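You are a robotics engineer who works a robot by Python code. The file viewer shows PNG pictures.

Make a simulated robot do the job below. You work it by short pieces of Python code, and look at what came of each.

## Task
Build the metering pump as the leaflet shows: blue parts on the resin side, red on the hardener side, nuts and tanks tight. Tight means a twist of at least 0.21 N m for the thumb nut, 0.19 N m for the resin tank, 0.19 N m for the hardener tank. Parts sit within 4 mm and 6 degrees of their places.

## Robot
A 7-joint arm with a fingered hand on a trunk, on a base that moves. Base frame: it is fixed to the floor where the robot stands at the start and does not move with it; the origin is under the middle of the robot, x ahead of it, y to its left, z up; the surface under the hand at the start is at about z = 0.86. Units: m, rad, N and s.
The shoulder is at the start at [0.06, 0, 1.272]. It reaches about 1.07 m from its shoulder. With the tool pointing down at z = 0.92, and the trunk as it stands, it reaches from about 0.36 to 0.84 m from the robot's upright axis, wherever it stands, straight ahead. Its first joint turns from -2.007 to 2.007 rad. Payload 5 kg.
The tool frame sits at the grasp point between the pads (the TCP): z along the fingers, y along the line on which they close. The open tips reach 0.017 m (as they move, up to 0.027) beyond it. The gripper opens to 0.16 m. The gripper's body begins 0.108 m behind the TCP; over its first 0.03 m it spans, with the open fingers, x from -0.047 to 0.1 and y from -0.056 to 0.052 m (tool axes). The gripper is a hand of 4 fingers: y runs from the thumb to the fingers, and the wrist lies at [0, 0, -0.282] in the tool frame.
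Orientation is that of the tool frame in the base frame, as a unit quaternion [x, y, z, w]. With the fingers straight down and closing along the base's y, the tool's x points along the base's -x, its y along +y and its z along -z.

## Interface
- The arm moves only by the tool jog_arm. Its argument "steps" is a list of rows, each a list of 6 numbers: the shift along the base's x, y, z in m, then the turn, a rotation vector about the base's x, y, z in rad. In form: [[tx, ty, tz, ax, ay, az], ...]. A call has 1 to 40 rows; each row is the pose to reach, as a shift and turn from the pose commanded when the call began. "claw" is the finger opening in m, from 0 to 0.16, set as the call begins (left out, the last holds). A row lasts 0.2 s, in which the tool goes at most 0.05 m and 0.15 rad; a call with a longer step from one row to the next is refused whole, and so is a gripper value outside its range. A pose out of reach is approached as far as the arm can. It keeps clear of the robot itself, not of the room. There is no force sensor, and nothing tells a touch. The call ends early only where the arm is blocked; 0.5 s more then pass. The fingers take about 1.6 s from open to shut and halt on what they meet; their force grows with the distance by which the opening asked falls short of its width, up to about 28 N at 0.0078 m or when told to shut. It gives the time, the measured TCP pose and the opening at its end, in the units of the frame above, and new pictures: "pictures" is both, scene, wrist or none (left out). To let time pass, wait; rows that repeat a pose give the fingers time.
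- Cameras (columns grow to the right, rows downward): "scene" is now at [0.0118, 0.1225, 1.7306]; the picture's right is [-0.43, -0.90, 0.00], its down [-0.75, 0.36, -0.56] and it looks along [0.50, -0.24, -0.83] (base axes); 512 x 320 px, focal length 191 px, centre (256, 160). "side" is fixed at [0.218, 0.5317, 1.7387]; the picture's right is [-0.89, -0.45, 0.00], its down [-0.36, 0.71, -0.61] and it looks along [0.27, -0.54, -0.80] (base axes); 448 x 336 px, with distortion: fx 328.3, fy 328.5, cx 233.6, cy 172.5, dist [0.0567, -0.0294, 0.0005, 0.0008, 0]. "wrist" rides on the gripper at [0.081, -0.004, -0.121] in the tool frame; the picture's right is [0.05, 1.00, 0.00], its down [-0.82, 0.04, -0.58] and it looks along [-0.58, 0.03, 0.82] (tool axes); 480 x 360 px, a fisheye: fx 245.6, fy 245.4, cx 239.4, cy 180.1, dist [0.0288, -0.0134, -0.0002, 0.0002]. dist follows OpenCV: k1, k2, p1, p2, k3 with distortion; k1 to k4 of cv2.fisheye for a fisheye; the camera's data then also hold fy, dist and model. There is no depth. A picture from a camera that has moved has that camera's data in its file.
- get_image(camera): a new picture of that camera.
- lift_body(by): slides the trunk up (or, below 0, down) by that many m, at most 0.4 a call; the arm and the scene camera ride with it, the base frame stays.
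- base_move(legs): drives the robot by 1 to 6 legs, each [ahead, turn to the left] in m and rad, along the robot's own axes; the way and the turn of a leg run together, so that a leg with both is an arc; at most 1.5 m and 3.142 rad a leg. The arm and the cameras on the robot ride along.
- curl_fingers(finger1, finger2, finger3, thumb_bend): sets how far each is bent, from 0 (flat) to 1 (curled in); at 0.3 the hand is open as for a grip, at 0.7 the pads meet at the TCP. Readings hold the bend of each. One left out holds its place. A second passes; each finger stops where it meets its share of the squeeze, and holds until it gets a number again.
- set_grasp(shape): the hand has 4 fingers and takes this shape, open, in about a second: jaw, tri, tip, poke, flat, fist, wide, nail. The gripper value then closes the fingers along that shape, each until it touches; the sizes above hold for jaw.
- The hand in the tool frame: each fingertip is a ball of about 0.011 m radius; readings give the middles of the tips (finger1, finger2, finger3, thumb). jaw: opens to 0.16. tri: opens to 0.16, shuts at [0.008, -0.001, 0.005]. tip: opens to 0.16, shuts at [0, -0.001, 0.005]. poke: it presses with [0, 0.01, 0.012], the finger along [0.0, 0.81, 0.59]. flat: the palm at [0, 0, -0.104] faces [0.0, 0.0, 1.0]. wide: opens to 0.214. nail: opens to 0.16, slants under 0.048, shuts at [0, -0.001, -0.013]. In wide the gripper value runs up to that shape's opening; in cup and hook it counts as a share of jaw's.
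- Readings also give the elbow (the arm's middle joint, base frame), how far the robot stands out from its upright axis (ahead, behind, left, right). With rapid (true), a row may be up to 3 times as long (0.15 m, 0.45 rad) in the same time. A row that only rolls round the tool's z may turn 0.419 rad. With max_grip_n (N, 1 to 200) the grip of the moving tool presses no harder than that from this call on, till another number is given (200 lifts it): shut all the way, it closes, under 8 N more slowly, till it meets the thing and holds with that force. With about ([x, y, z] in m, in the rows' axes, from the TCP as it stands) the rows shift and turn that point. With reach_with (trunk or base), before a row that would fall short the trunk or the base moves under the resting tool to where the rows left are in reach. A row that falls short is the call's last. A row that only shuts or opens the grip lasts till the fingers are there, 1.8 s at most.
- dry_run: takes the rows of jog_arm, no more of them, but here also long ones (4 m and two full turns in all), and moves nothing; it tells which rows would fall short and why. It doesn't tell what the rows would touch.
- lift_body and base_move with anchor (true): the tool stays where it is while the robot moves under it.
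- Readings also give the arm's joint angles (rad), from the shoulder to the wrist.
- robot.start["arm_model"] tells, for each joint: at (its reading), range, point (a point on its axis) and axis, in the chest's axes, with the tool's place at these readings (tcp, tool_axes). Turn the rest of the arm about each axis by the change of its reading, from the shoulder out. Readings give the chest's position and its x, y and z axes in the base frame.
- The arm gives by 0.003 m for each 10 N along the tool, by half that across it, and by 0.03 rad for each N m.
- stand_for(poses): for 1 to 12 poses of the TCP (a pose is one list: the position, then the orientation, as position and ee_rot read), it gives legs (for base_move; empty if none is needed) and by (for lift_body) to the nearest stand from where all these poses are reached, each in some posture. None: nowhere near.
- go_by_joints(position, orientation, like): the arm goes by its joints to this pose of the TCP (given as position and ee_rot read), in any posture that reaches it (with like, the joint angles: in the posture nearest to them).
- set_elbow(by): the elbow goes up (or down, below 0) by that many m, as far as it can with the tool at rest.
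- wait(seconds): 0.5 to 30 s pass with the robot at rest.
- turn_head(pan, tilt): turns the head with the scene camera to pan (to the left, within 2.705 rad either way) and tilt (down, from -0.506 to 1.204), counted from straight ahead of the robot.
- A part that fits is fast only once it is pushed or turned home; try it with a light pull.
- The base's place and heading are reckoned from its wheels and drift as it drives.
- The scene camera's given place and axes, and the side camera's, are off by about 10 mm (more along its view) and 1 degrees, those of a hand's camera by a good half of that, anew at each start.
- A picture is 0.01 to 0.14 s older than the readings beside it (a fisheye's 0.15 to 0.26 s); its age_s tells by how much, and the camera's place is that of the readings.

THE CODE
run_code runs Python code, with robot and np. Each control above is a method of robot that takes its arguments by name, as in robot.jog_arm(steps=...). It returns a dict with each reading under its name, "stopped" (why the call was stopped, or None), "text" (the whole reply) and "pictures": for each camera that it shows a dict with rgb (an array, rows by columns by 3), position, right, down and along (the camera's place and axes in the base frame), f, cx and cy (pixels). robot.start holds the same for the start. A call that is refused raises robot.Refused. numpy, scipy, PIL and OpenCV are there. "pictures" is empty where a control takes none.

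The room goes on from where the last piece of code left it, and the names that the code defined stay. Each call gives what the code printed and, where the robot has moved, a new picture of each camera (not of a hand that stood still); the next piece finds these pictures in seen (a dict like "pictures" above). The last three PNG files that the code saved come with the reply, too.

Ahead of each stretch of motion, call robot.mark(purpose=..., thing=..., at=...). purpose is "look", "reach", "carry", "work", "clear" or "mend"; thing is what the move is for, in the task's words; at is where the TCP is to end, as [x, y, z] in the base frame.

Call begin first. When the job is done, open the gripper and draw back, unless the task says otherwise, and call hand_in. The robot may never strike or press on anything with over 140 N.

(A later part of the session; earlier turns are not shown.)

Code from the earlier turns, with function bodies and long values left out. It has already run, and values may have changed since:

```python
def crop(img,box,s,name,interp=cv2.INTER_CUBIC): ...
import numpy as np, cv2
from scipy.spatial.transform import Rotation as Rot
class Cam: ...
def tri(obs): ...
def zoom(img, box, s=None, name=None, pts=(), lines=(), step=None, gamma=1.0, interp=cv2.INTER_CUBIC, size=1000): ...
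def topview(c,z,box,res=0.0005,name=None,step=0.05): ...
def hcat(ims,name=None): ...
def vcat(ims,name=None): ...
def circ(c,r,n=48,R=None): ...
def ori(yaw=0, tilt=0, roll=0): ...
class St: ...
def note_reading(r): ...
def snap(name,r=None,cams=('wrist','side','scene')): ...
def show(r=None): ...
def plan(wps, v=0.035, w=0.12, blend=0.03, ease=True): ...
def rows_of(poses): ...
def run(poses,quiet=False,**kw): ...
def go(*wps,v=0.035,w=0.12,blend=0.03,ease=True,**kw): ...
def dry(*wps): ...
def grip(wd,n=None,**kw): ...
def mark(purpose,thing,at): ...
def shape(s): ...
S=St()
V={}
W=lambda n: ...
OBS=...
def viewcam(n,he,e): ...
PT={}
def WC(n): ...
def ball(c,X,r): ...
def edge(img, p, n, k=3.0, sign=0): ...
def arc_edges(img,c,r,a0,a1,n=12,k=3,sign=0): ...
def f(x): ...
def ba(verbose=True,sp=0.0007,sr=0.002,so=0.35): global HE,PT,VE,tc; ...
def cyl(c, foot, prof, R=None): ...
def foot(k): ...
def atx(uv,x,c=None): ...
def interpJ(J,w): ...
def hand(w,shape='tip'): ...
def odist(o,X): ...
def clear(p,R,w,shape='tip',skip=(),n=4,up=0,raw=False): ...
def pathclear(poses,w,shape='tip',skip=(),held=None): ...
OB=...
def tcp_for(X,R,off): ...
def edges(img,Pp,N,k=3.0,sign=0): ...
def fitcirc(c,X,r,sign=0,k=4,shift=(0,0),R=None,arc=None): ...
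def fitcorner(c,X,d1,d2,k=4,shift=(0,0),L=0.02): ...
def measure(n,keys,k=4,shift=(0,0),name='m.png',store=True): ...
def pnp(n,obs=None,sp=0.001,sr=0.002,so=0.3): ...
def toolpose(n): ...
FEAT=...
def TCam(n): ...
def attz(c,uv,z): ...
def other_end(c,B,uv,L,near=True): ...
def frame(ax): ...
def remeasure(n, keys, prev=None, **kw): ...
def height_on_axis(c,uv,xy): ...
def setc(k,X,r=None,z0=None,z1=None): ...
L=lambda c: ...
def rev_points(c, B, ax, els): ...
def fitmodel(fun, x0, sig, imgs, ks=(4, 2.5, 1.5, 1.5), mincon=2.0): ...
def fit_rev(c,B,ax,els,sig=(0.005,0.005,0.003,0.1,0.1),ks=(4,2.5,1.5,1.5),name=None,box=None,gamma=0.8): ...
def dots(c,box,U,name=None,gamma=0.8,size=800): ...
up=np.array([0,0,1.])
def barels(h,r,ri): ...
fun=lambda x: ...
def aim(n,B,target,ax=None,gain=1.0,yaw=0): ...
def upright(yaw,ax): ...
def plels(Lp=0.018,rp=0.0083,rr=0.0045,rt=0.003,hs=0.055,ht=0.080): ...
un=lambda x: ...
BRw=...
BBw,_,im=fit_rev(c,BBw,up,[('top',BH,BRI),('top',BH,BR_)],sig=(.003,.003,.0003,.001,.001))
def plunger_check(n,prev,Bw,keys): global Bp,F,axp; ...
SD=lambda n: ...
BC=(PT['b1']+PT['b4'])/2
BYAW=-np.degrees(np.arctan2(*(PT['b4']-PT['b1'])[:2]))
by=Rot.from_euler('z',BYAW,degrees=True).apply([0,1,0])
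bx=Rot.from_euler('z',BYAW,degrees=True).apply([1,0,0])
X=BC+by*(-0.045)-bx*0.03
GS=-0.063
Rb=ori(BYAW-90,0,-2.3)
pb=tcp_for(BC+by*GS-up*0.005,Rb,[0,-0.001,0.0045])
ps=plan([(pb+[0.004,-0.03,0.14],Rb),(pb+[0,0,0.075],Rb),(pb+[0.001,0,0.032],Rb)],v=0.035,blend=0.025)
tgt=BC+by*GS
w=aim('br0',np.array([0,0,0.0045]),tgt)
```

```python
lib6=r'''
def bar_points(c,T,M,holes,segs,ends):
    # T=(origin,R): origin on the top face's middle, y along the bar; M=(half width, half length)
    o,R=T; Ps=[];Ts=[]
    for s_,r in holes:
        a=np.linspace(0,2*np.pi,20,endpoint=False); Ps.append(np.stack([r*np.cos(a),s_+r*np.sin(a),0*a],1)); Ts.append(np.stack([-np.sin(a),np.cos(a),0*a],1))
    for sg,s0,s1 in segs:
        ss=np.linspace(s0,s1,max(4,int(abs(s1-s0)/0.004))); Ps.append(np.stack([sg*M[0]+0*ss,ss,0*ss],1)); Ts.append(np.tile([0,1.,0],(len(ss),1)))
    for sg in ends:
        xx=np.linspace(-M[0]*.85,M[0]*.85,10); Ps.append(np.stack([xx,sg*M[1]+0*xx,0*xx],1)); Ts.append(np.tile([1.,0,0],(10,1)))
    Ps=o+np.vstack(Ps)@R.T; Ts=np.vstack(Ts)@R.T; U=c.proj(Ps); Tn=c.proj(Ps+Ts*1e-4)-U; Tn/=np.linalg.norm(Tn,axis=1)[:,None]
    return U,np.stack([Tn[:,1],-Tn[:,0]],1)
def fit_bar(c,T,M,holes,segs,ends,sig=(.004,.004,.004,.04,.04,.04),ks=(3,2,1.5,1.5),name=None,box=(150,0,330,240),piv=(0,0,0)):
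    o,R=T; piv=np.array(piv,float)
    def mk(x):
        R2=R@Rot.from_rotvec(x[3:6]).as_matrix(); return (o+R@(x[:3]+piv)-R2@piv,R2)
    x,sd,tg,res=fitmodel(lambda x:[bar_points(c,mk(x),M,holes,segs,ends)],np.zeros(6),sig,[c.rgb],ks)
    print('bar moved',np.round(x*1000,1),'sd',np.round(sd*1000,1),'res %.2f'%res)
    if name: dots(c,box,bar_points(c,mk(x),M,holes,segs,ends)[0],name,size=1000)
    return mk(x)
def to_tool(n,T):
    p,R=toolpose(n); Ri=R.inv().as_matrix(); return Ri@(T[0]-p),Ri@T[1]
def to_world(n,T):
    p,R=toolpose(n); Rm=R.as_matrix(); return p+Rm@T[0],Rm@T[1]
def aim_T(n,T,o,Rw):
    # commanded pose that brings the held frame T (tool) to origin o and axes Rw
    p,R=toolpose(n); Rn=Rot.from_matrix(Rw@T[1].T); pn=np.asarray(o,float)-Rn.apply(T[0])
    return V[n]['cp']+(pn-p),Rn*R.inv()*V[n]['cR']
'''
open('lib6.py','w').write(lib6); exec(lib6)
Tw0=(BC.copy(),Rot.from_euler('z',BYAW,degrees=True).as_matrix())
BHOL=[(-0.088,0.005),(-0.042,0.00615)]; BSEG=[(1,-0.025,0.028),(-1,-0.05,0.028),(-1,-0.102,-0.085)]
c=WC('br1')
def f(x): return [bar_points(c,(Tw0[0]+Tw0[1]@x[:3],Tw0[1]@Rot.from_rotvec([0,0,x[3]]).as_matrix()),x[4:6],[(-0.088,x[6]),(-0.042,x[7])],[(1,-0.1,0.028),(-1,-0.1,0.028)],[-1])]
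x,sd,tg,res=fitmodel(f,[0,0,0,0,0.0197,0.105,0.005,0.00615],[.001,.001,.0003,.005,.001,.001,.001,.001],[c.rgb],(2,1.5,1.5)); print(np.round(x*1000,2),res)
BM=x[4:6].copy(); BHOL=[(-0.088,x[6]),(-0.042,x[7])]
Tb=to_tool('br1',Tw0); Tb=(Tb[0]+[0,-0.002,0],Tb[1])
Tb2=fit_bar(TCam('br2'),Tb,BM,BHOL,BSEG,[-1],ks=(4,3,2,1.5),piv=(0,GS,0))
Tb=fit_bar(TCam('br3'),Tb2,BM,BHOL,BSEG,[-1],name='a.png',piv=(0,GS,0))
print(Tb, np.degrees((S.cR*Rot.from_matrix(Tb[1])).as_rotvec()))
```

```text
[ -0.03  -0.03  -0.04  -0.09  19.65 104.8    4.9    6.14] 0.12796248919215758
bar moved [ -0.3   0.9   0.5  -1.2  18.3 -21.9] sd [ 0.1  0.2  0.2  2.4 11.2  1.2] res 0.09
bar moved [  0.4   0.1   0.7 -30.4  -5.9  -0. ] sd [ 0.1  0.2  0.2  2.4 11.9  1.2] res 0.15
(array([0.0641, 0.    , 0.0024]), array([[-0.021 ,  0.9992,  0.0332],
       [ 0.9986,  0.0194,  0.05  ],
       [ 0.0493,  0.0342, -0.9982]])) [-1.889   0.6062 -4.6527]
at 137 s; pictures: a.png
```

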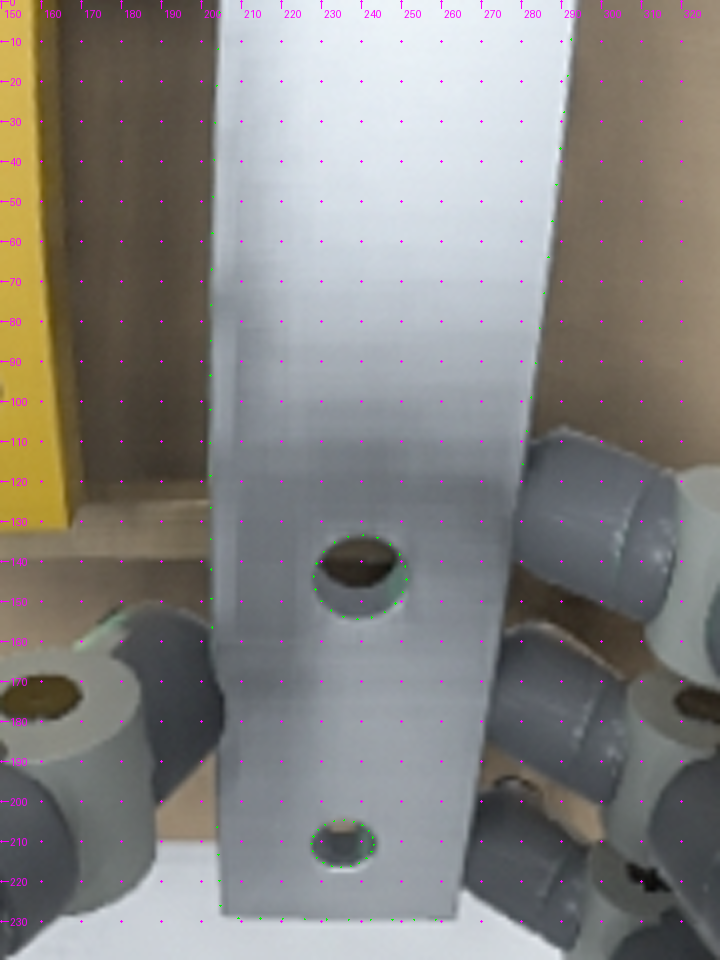

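```python
remeasure('p3k',['pB','cBB','cBR'],'p3r',name=None)
hcat([zoom(WC('p1r'),(235,205,265,240),10,gamma=0.8),zoom(WC('p3r'),(238,208,268,243),10,gamma=0.8),zoom(WC('p3r'),(185,280,215,315),10),zoom(WC('p3h'),(187,240,217,275),10)],'a.png')
zoom(WC('br3'),(200,250,330,360),8,'b.png')
```

```text
pB [310.9 145.1] d [0.2 0.5] r 0.0078 res 0.15 con 18
cBB [360.3 105.3] d [ 0.5 -0.5] r 0.0000 res 0.07 con 76
cBR [272.  232.7] d [0.3 0.1] r 0.0000 res 0.05 con 73
pnp p3k e [-0.3  0.3 -0.6 -0.3  0.2 -0.7] sd [0.5 0.4 0.6 1.8 1.9 1.7] res {'pB': [0.1, -0.5], 'cBB': [-0.1, 0.3], 'cBR': [-0.1, 0.1]}
  true tcp [0.566  0.0166 1.0146] true-cmd mm [-0.9 -0.6 -0.7] rot mrad [-3.5  2.2  0.8]
at 137 s; pictures: a.png, b.png
```

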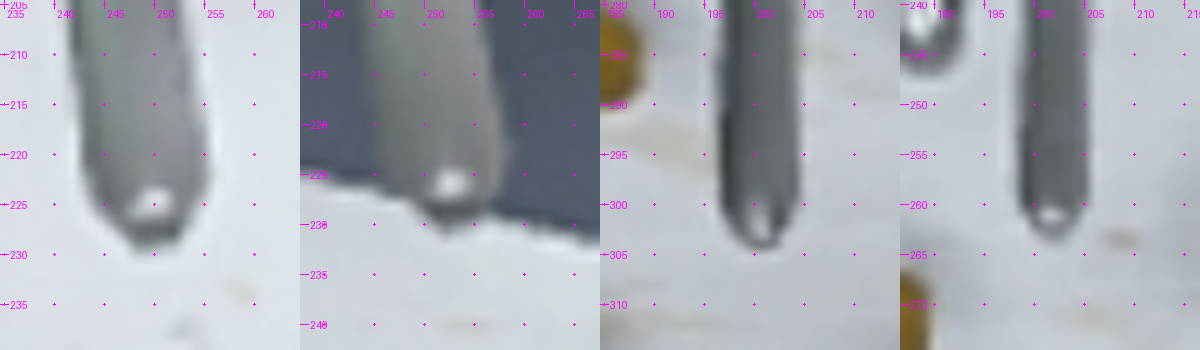

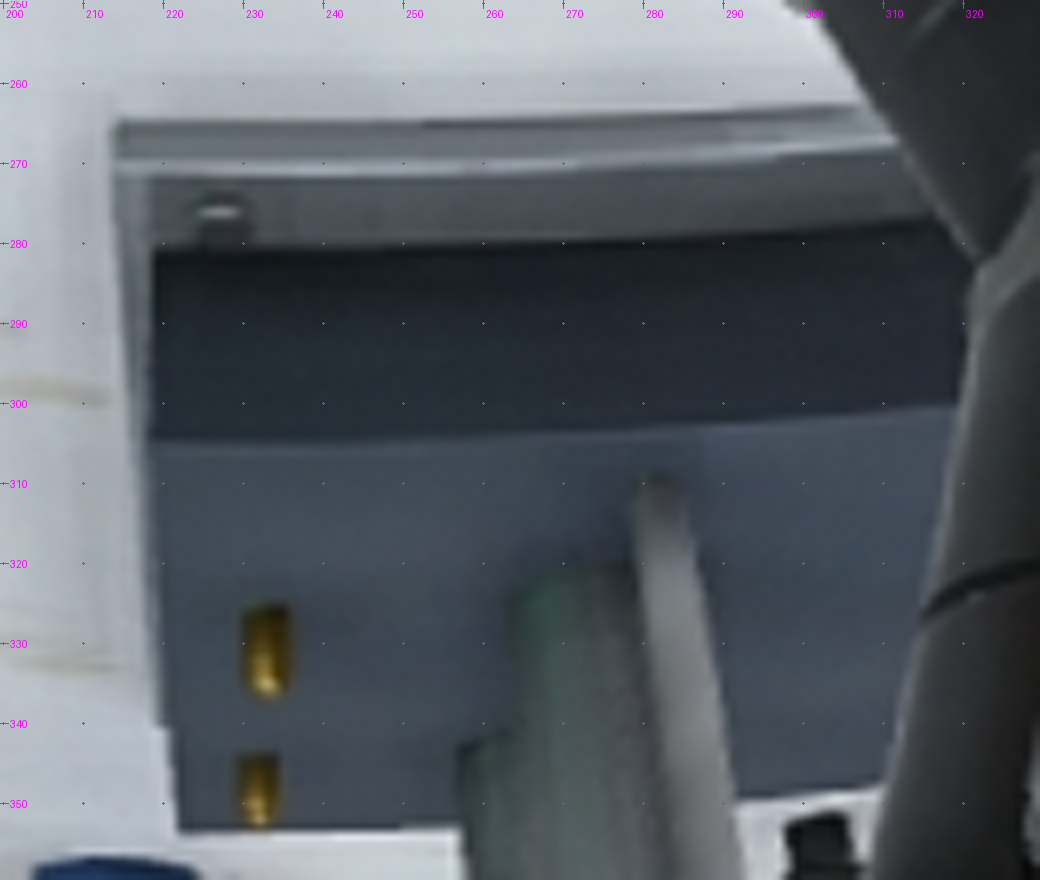

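```python
TRt=tri([(WC('p1r'),(249.8,227.2)),(WC('p3r'),(200.8,303.6)),(WC('p3h'),(201.9,262.5))]); print('R tip',TRt)
TBt=WC('p3r').atz((252.6,228.5),TRt[0][2]); print('B tip',TBt)
SC=(PT['sB']+PT['sR'])/2; SYAW=-np.degrees(np.arctan2(*(PT['sB']-PT['sR'])[:2])); RS=Rot.from_euler('z',SYAW,degrees=True).as_matrix(); print(SC,SYAW)
print('in bridge axes',RS.T@(TRt[0]-SC),RS.T@(TBt-SC),RS.T@(BRw-SC),RS.T@(BBw-SC))
Rn=Rot.from_matrix(RS@Tb[1].T); o=np.array([SC[0],SC[1],TRt[0][2]+0.012+0.010]); p=o-Rn.apply(Tb[0])+[0.001,0,0.001]
heldbr=np.array([np.r_[Tb[0]+Tb[1]@np.array([x_,s_,-0.006]),0.006] for s_ in np.linspace(-0.1,0.1,21) for x_ in(-0.014,0,0.014)])
del OB['bridge']
ps=plan([(S.cp+[0,0.003,0.12],None),([0.54,0.215,1.10],Rn),([p[0],p[1]+0.02,1.10],Rn),(p,Rn)],v=0.028,blend=0.03)
print(pathclear(ps[1:],0.039,'jaw',held=heldbr),p)
mark('carry','bridge',p-[0,0,0.09])
run(ps)
snap('br4'); measure('br4',['pR','pB','cBR','cBB','cFR','cFB'],name='b.png',k=5)
c=WC('br4'); zoom(c,(100,0,420,260),4,'c.png',pts=[c.proj(PT[k]) for k in PT if k[0] in 'chpns']+[c.proj(TRt[0]),c.proj(TBt)],gamma=0.8)
Tb=fit_bar(TCam('br4'),Tb,BM,BHOL,BSEG,[-1],name='a.png',piv=(0,GS,0))
```

```text
R tip (array([ 0.5647, -0.0666,  1.0521]), [[0.8, 0.5], [-0.6, -0.9], [-0.8, 0.1]])
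B tip [0.5695 0.0162 1.0521]
[ 0.5671 -0.0253  1.    ] -3.5449775272521906
in bridge axes [ 0.0002 -0.0414  0.0522] [-0.0002  0.0416  0.0522] [ 0.0002 -0.0413 -0.1003] [-0.0003  0.0426 -0.1014]
plRt/held@19 8 plBt/held@19 8 yoke/th_tip@0 31 plB/held@19 36 bat2/held@0 37 of 20 rows [ 0.5653 -0.0894  1.0754]
t=141.2 stop None p [ 0.5645 -0.0888  1.074 ] err mm [-0.8  0.6 -1.4] rot err mrad [ 1.9  2.6 -2.1] w 0.0354 bend [0.62, 0.63, 0.63, 0.6]
   tips [[0.0302, 0.0258, 0.0056], [0.0, 0.0252, 0.0062], [-0.0302, 0.0249, 0.0063], [0.0002, -0.0322, 0.0043]] J [0.391, 0.436, 0.23, 1.939, -0.305, 0.853, -0.304] chest [-0.0003, -0.0002, 1.2724]
pR [309.2  89.8] d [-0.1 -0.3] r 0.0078 res 0.12 con 24
pB [318.3  20.2] d [-0.3  0.8] r 0.0075 res 0.05 con 28
cBR [318.6 138. ] d [-4.   2.5] r 0.0000 res 0.47 con 10
cFR [176.1 129.9] d [-0.3 -0.3] r 0.0000 res 0.14 con 39
bar moved [ 0.1  0.1 -0.1 -8.5  6.3  0.7] sd [ 0.1  0.2  0.2  2.6 10.9  1.1] res 0.16
at 141 s; pictures: scene, wrist, side, b.png, c.png, a.png
```

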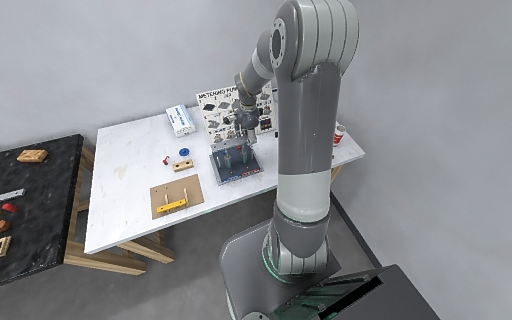

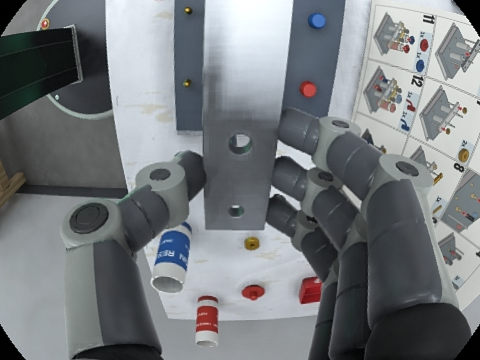

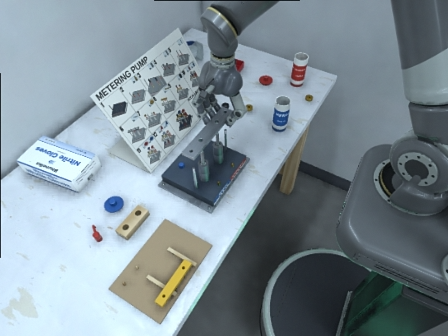

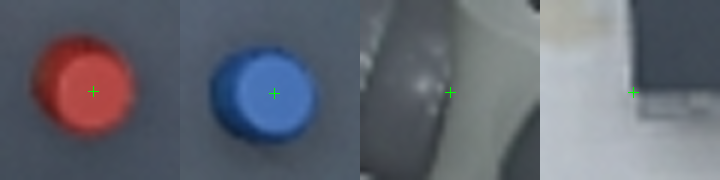

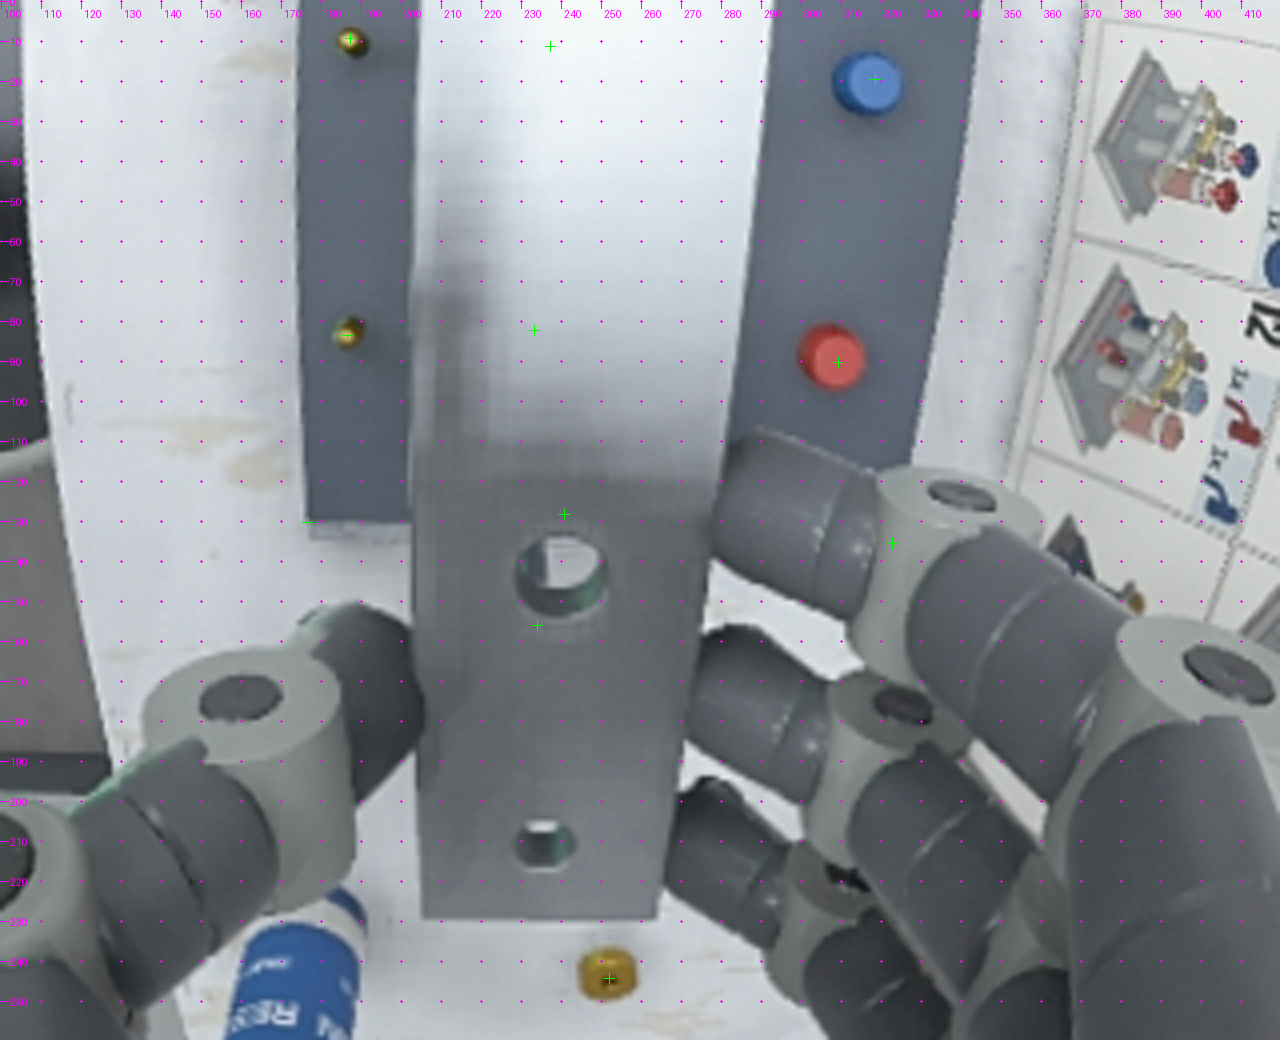

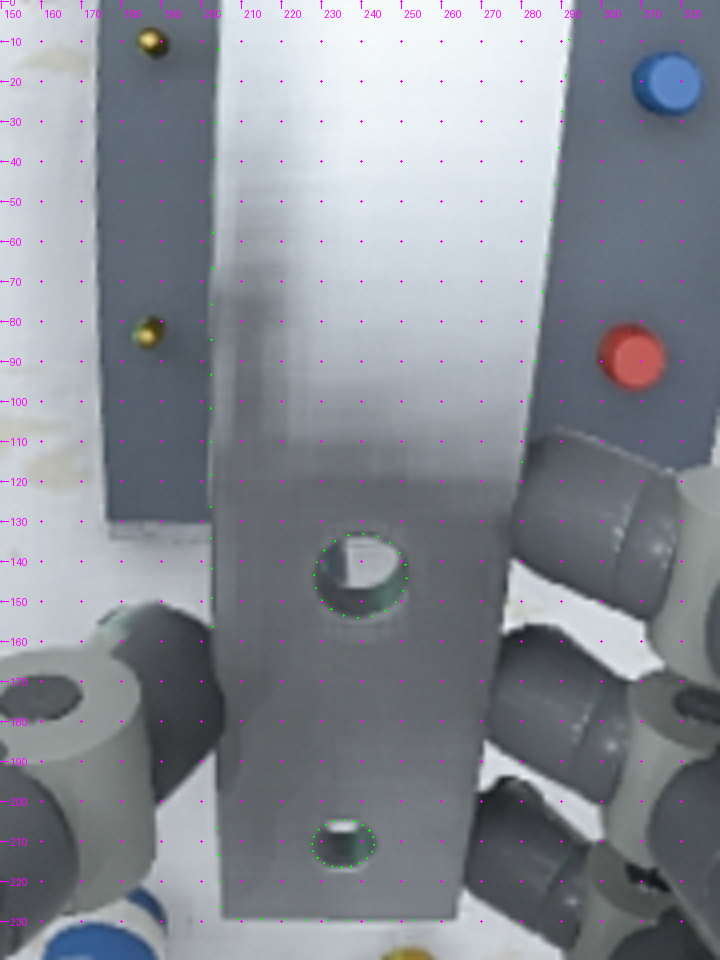

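```python
del OBS['br4']['cBR']; OBS['br4'].update(nR=(185.9,83.4),nB=(186.8,9.6),nut1=(251.9,244.4)); pnp('br4')
def bridge_report(n):
    o,Rw=to_world(n,Tb); print('top z %.4f'%o[2],'centre off mm',np.round(RS.T@(o-SC)*1000,1)[:2],'rot mrad',np.round(Rot.from_matrix(RS.T@Rw).as_rotvec()*1000,1))
    for s_ in(-0.088,-0.042,0.042,0.088): print('   hole',s_,np.round((RS.T@(o+Rw@[0,s_,-0.012]-SC)-[0,s_,0])*1000+[0,0,SC[2]*1000],1))
bridge_report('br4')
```

```text
pnp br4 e [0.4 0.1 0.2 0.  0.3 0.1] sd [0.4 0.3 0.4 1.5 1.8 1.1] res {'pR': [-0.2, 0.3], 'pB': [-0.1, -0.8], 'cFR': [0.1, 0.4], 'nR': [0.4, 0.1], 'nB': [0.2, -0.2], 'nut1': [-0.2, -0.0]}
  true tcp [ 0.5632 -0.0895  1.0735] true-cmd mm [-2.  -0.1 -1.9] rot mrad [ 3.6  0.9 -1.4]
top z 1.0728 centre off mm [-0.9 -0.1] rot mrad [-4.9  7.4 -0.7]
   hole -0.088 [  -1.1   -0.2 1061.2]
   hole -0.042 [  -1.    -0.2 1061. ]
   hole 0.042 [  -1.    -0.2 1060.6]
   hole 0.088 [  -0.9   -0.2 1060.3]
at 141 s; pictures: none, as the robot has not moved
```

```python
Rt=RS@Rot.from_rotvec([0,0.005,0]).as_matrix()
w1=aim_T('br4',Tb,[SC[0]-0.0002,SC[1],1.068],Rt); w2=aim_T('br4',Tb,[SC[0]-0.0003,SC[1],1.042],Rt)
go(w1,w2,v=0.005,blend=0.002)
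def bridge_check(n,prev,keys=('pR','pB','cFR'),man=None):
    global Tb
    snap(n); FEAT['nR']=('c',0.0018,-1); FEAT['nB']=('c',0.0018,-1)
    remeasure(n,list(keys),prev,name='b.png',k=4)
    Tb=fit_bar(TCam(n),Tb,BM,BHOL[:1],BSEG,[-1],sig=(.002,.002,.002,.02,.006,.02),piv=(0,GS,0)); bridge_report(n)
    c=WC(n); zoom(c,(130,0,370,260),4,'c.png',pts=[c.proj(PT[k]) for k in PT if k[0] in 'cpns'],gamma=0.8)
bridge_check('br5','br4',('pR','pB','cFR','nR','nB'))
zoom(SD('br5'),(165,85,255,195),9,'a.png',step=0,gamma=0.8)
```

```text
t=143.4 stop None p [ 0.565  -0.0881  1.0431] err mm [-0.9  1.2 -1.3] rot err mrad [-1.6 -1.8 -1.5] w 0.0357 bend [0.62, 0.63, 0.63, 0.6]
   tips [[0.0302, 0.0258, 0.0056], [0.0, 0.0252, 0.0062], [-0.0302, 0.0249, 0.0063], [0.0002, -0.0322, 0.0043]] J [0.407, 0.492, 0.25, 1.951, -0.316, 0.775, -0.258] chest [-0.0002, -0.0003, 1.2719]
pR [316.2  96.8] d [ 1.6 -0.3] r 0.0077 res 0.15 con 22
pB [326.9  19.8] d [1.7 0.7] r 0.0076 res 0.10 con 23
cFR [170.4 144.5] d [1.2 3.7] r 0.0000 res 0.07 con 34
nR [180.  90.] d [ 0.8 -0.2] r 0.0018 res 0.21 con 47
nB [180.4   7.1] d [ 1.1 -0.5] r 0.0017 res 0.05 con 74
pnp br5 e [-1.   0.  -1.3  0.7 -0.4 -0.5] sd [0.3 0.3 0.5 1.9 1.9 1.4] res {'pR': [-0.0, 0.6], 'pB': [-0.0, -0.6], 'cFR': [-0.3, -3.2], 'nR': [0.3, 0.5], 'nB': [0.0, 0.2]}
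  true tcp [ 0.564  -0.0889  1.0423] true-cmd mm [-1.9  0.4 -2. ] rot mrad [ 2.2 -2.  -1.8]
bar moved [ 0.   0.2  0.2 -3.2  0.1  0.5] sd [0.1 0.4 0.3 4.7 5.3 1.1] res 0.16
top z 1.0418 centre off mm [-0.2  0.7] rot mrad [-4.4  2.1  0.1]
   hole -0.088 [  -0.2    0.7 1030.1]
   hole -0.042 [  -0.2    0.7 1029.9]
   hole 0.042 [  -0.2    0.7 1029.6]
   hole 0.088 [  -0.2    0.7 1029.4]
at 143 s; pictures: scene, wrist, side, b.png, c.png, a.png
```

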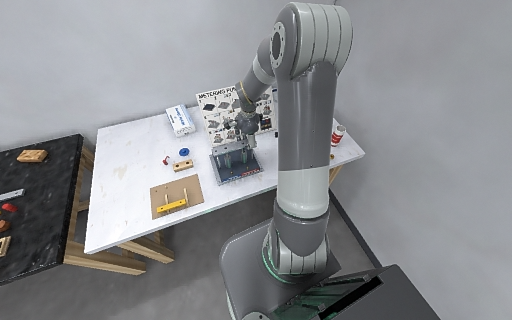

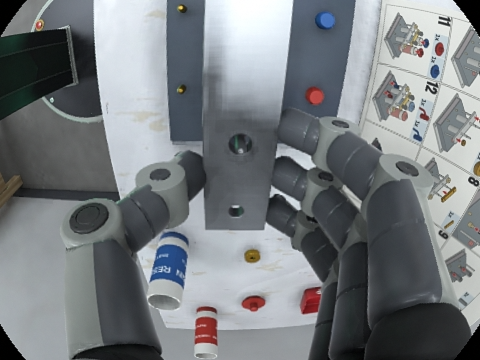

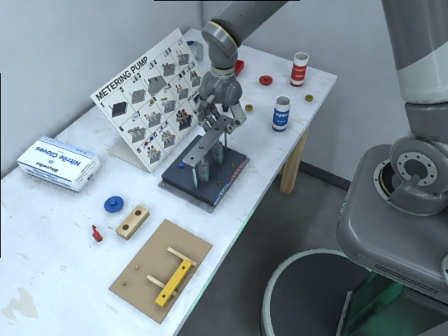

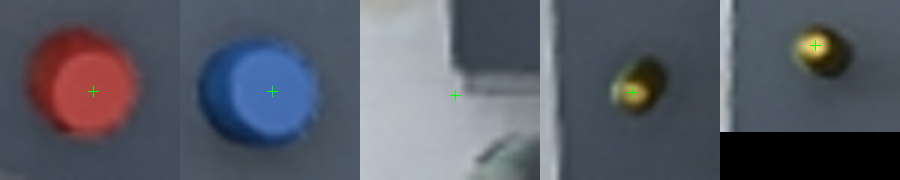

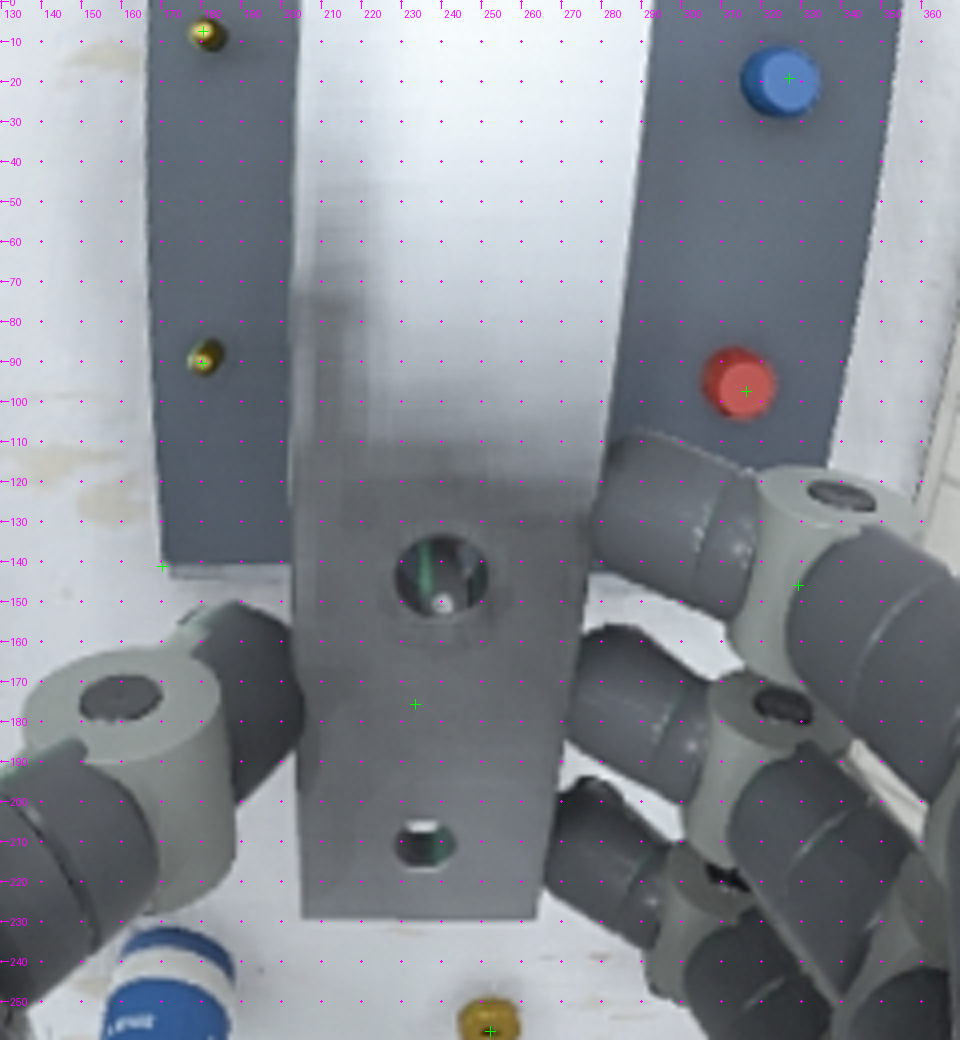

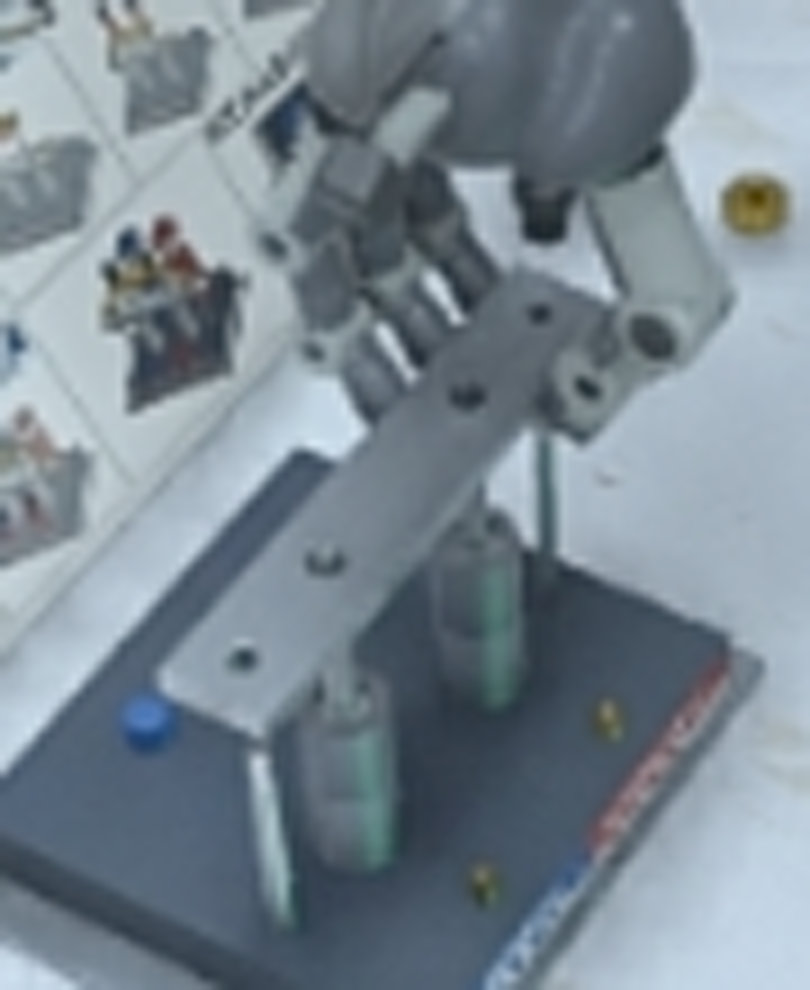

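```python
del OBS['br5']['cFR']; pnp('br5'); bridge_report('br5')
p0=S.cp.copy()
go((p0+[0,-0.0005,-0.004],None),(p0+[0,-0.0005,-0.0265],None),v=0.004,blend=0.001,ease=False)
bridge_check('br6','br5',('pR','pB','nR'))
c=WC('br6'); print('R tip should be at',c.proj(TRt[0]))
zoom(SD('br6'),(165,85,255,195),9,'a.png',step=0,gamma=0.8)
```

```text
pnp br5 e [-0.8 -0.1 -0.8 -0.3  0.4  1. ] sd [0.3 0.3 0.5 1.9 1.9 1.5] res {'pR': [-0.3, 0.4], 'pB': [-0.1, -0.7], 'nR': [0.2, 0.1], 'nB': [0.1, 0.0]}
  true tcp [ 0.5643 -0.089   1.0428] true-cmd mm [-1.6  0.3 -1.5] rot mrad [ 1.2 -1.1 -0.2]
top z 1.0422 centre off mm [-0.   0.7] rot mrad [-5.5  2.9  1.6]
   hole -0.088 [   0.1    0.6 1030.7]
   hole -0.042 [   0.     0.6 1030.4]
   hole 0.042 [  -0.1    0.6 1030. ]
   hole 0.088 [  -0.2    0.6 1029.7]
t=145.2 stop None p [ 0.5649 -0.0899  1.0156] err mm [-1.  -0.1 -2.3] rot err mrad [ 1.2 -1.9 -0. ] w 0.0355 bend [0.63, 0.63, 0.63, 0.6]
   tips [[0.0309, 0.0253, 0.0066], [0.0, 0.0252, 0.0062], [-0.0302, 0.0249, 0.0063], [0.0002, -0.0322, 0.0043]] J [0.396, 0.541, 0.236, 1.958, -0.312, 0.709, -0.232] chest [-0.0, -0.0003, 1.2719]
pR [325.7 102.9] d [-0.2  0.8] r 0.0078 res 0.14 con 21
pB [338.4  18.4] d [-0.3  2.6] r 0.0076 res 0.08 con 24
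nR [176.4  95.5] d [1.1 1.4] r 0.0017 res 0.05 con 41
pnp br6 e [-1.4  1.6  0.9  0.7  0.2  0.9] sd [0.3 0.3 0.5 2.  1.9 1.6] res {'pR': [-0.1, 0.5], 'pB': [0.0, -0.7], 'nR': [0.0, -0.0]}
  true tcp [ 0.5633 -0.0895  1.0167] true-cmd mm [-2.6  0.3 -1.1] rot mrad [ 1.3 -1.1 -0.6]
bar moved [-0.4  0.   0.   3.6 -3.2  2.8] sd [0.1 0.4 0.3 4.8 7.3 1. ] res 0.12
top z 1.0164 centre off mm [-1.5  0.1] rot mrad [-1.7 -0.2  4. ]
   hole -0.088 [  -1.1    0.  1004.5]
   hole -0.042 [  -1.3    0.  1004.5]
   hole 0.042 [  -1.6    0.  1004.3]
   hole 0.088 [  -1.8    0.  1004.2]
R tip should be at [247.4804 179.453 ]
at 145 s; pictures: scene, wrist, side, b.png, c.png, a.png
```

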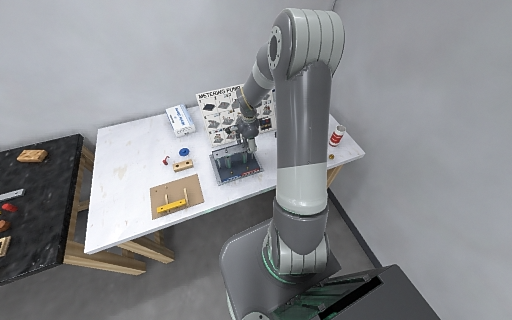

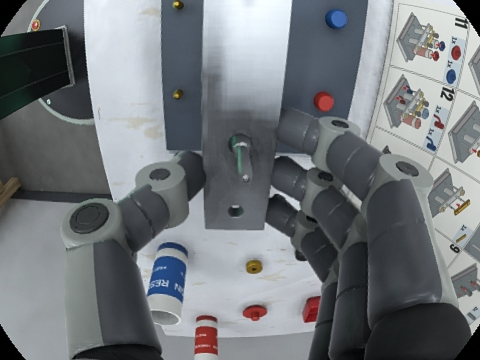

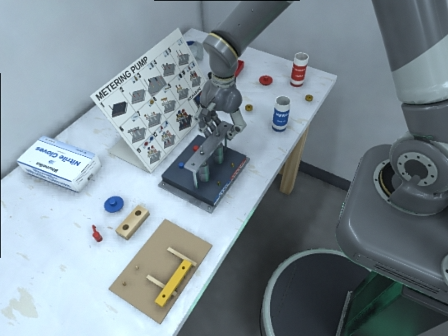

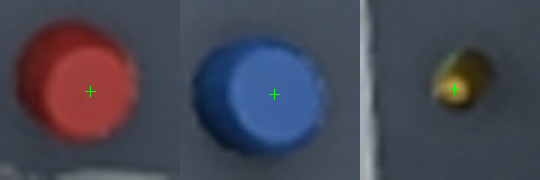

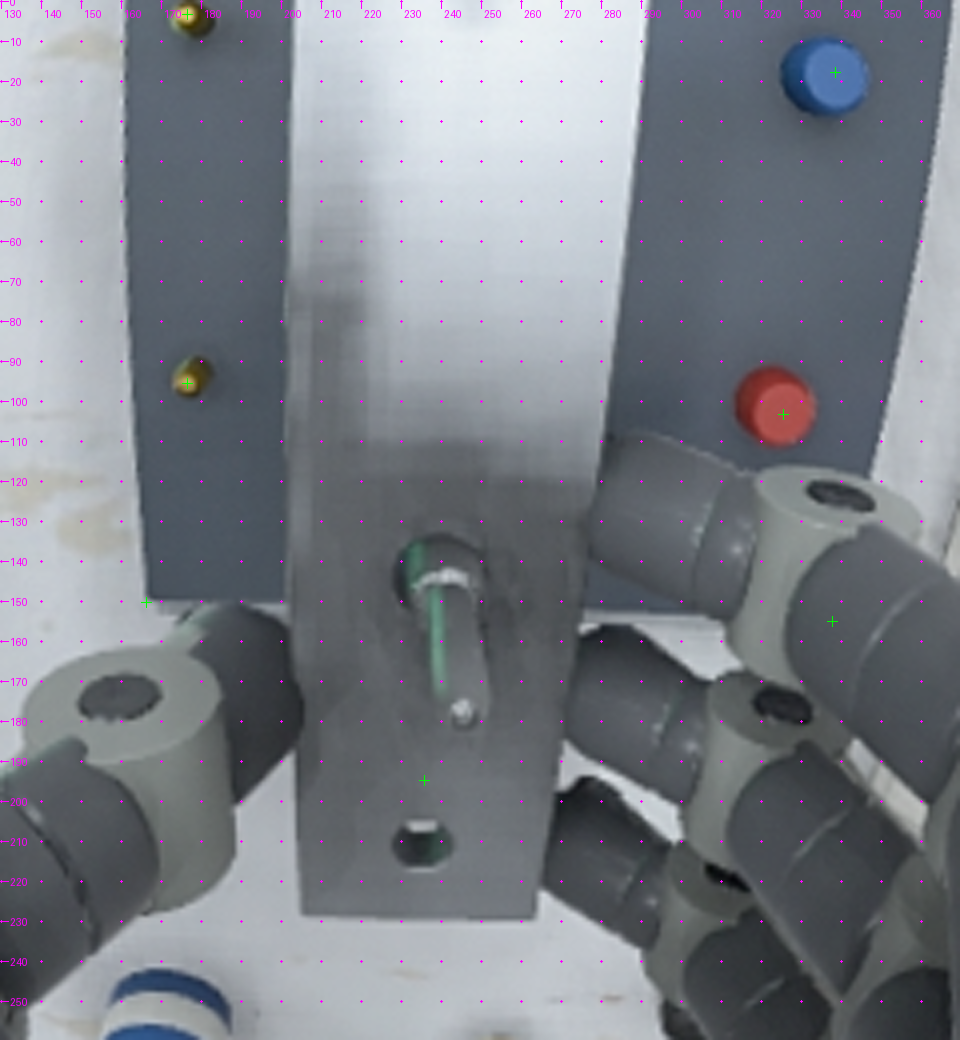

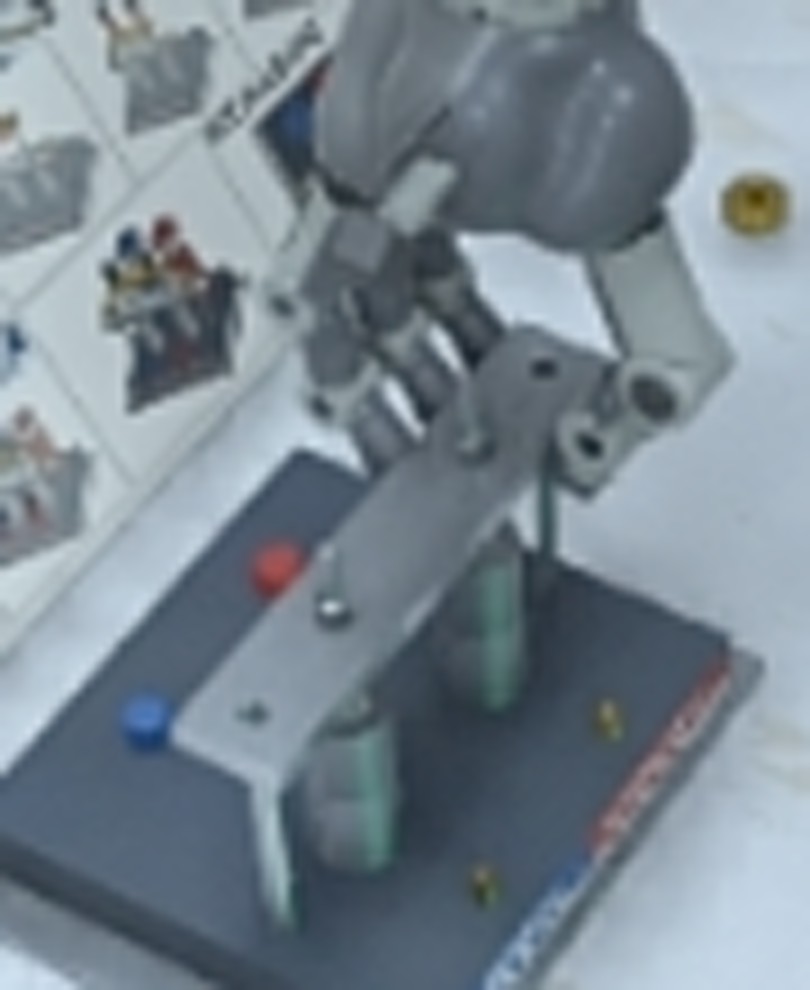

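```python
p0=S.cp.copy(); Rz=Rot.from_rotvec([0,0,-0.002])*S.cR
go((p0+[0.0008,0,-0.002],Rz),(p0+[0.0008,0,-0.014],Rz),v=0.003,blend=0.001,ease=False)
bridge_check('br7','br6',('pR','pB','nR'))
zoom(SD('br7'),(165,85,255,195),9,'a.png',step=0,gamma=0.8)
```

```text
t=146.5 stop None p [ 0.5666 -0.09    1.0034] err mm [-0.1 -0.2 -0.5] rot err mrad [ 1.2 -1.9  2. ] w 0.0355 bend [0.63, 0.63, 0.63, 0.6]
   tips [[0.0309, 0.0253, 0.0066], [0.0, 0.0252, 0.0062], [-0.0302, 0.0249, 0.0063], [0.0002, -0.0322, 0.0043]] J [0.391, 0.567, 0.229, 1.957, -0.312, 0.681, -0.22] chest [-0.0001, -0.0003, 1.2719]
pR [329.5 106.4] d [-0.6 -1.6] r 0.0080 res 0.26 con 22
pB [343.5  17. ] d [-0.6 -1. ] r 0.0077 res 0.12 con 23
nR [172.5  98. ] d [-0.8 -2. ] r 0.0014 res 0.16 con 40
pnp br7 e [-0.7  0.2  1.3  0.3  0.2  2.5] sd [0.3 0.3 0.4 1.9 1.9 1.6] res {'pR': [-0.0, 0.1], 'pB': [-0.0, -0.5], 'nR': [0.1, 0.3]}
  true tcp [ 0.5646 -0.0902  1.004 ] true-cmd mm [-2.2 -0.4  0.2] rot mrad [1.9 0.8 1.9]
bar moved [-0.  -0.1 -0.   0.9 -2.4  0. ] sd [0.1 0.4 0.3 4.7 6.5 1. ] res 0.14
top z 1.0037 centre off mm [-0.2 -0.6] rot mrad [-0.3 -0.6  4.6]
   hole -0.088 [  0.2  -0.6 991.8]
   hole -0.042 [ -0.   -0.6 991.8]
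   hole 0.042 [ -0.4  -0.6 991.7]
   hole 0.088 [ -0.6  -0.6 991.7]
at 147 s; pictures: scene, wrist, side, b.png, c.png, a.png
```

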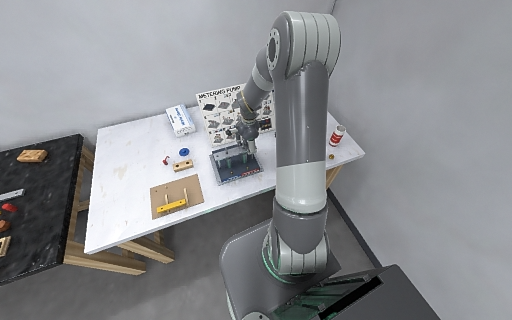

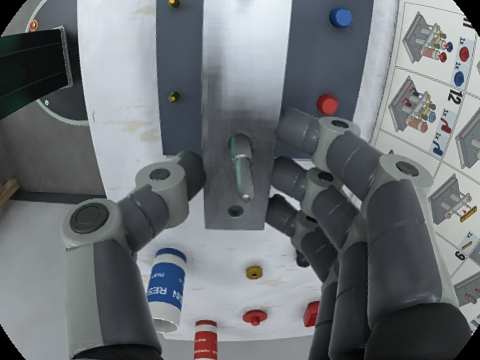

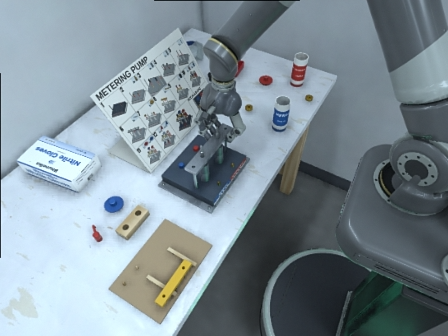

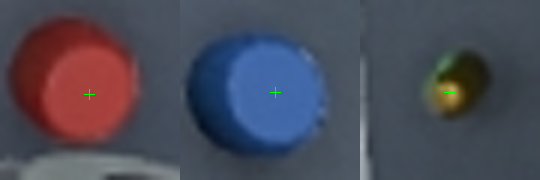

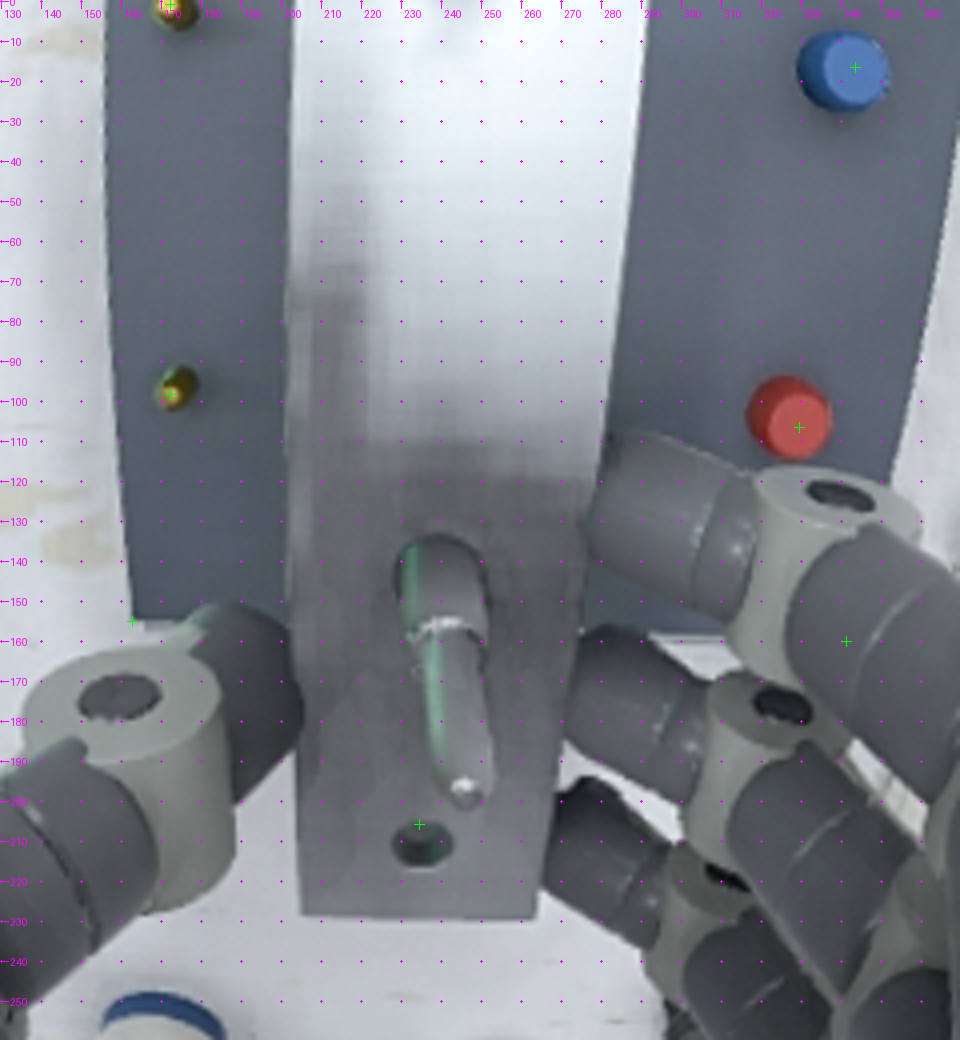

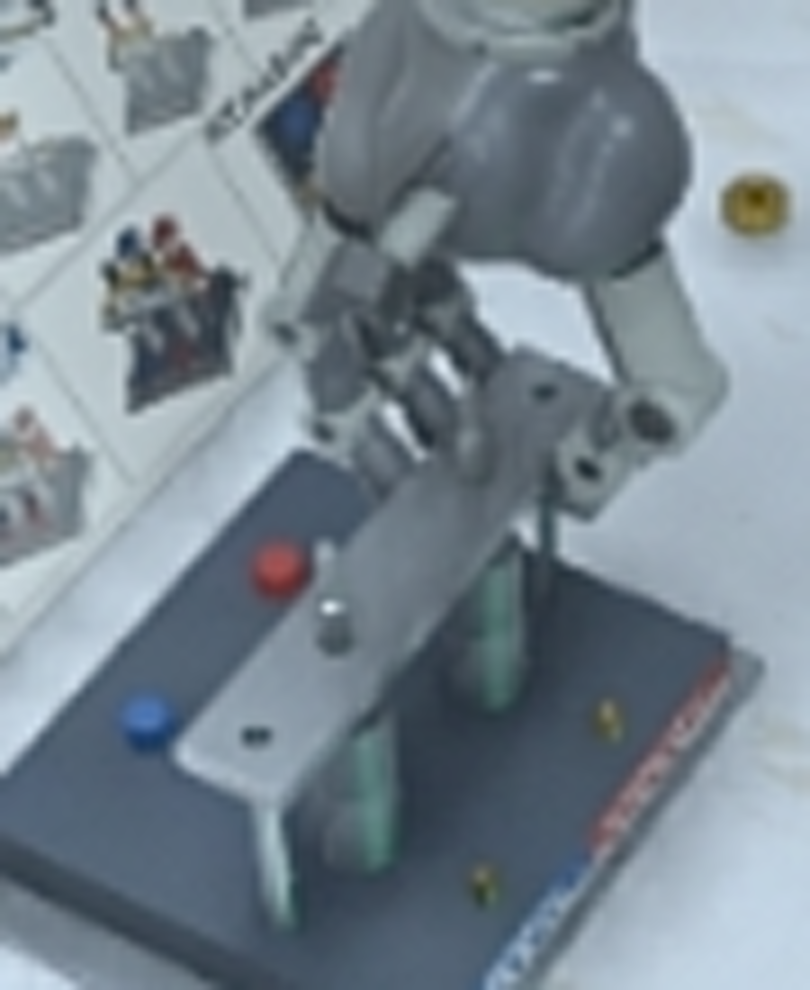

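```python
go((S.cp+[0,0.0003,-0.0178],None),v=0.004,ease=False)
bridge_check('br8','br7',('pR','pB','nR'))
```

```text
t=147.7 stop None p [ 0.5673 -0.0888  0.9924] err mm [0.6 0.7 6.3] rot err mrad [-0.2 -3.2 -0.9] w 0.0355 bend [0.63, 0.63, 0.63, 0.6]
   tips [[0.0309, 0.0253, 0.0066], [0.0, 0.0252, 0.0062], [-0.03, 0.0238, 0.0048], [0.0002, -0.0322, 0.0043]] J [0.379, 0.593, 0.218, 1.957, -0.312, 0.648, -0.202] chest [-0.0004, 0.0005, 1.2728]
pR [333.7 110.4] d [-0.7 -0.5] r 0.0079 res 0.17 con 21
pB [349.2  17.1] d [-0.6  0.3] r 0.0079 res 0.13 con 20
nR [168.7 102.6] d [-1.4 -0. ] r 0.0017 res 0.05 con 32
pnp br8 e [ 0.1  0.1  0.9 -0.1 -0.3  2.2] sd [0.3 0.3 0.4 1.9 1.9 1.6] res {'pR': [-0.0, 0.4], 'pB': [-0.1, -0.7], 'nR': [0.2, 0.1]}
  true tcp [ 0.5648 -0.0894  0.9917] true-cmd mm [-1.9  0.1  5.7] rot mrad [-1.6 -3.9  2.1]
bar moved [ -0.1  -0.    0.3 -65.5  -2.9  -2.1] sd [0.1 0.6 0.4 6.7 7.2 1.4] res 0.18
top z 0.9874 centre off mm [0. 0.] rot mrad [-68.9  -8.6   2.4]
   hole -0.088 [  0.3  -0.6 981.4]
   hole -0.042 [  0.2  -0.7 978.3]
   hole 0.042 [  0.   -0.9 972.5]
   hole 0.088 [ -0.1  -1.  969.3]
at 148 s; pictures: scene, wrist, side, b.png, c.png
```

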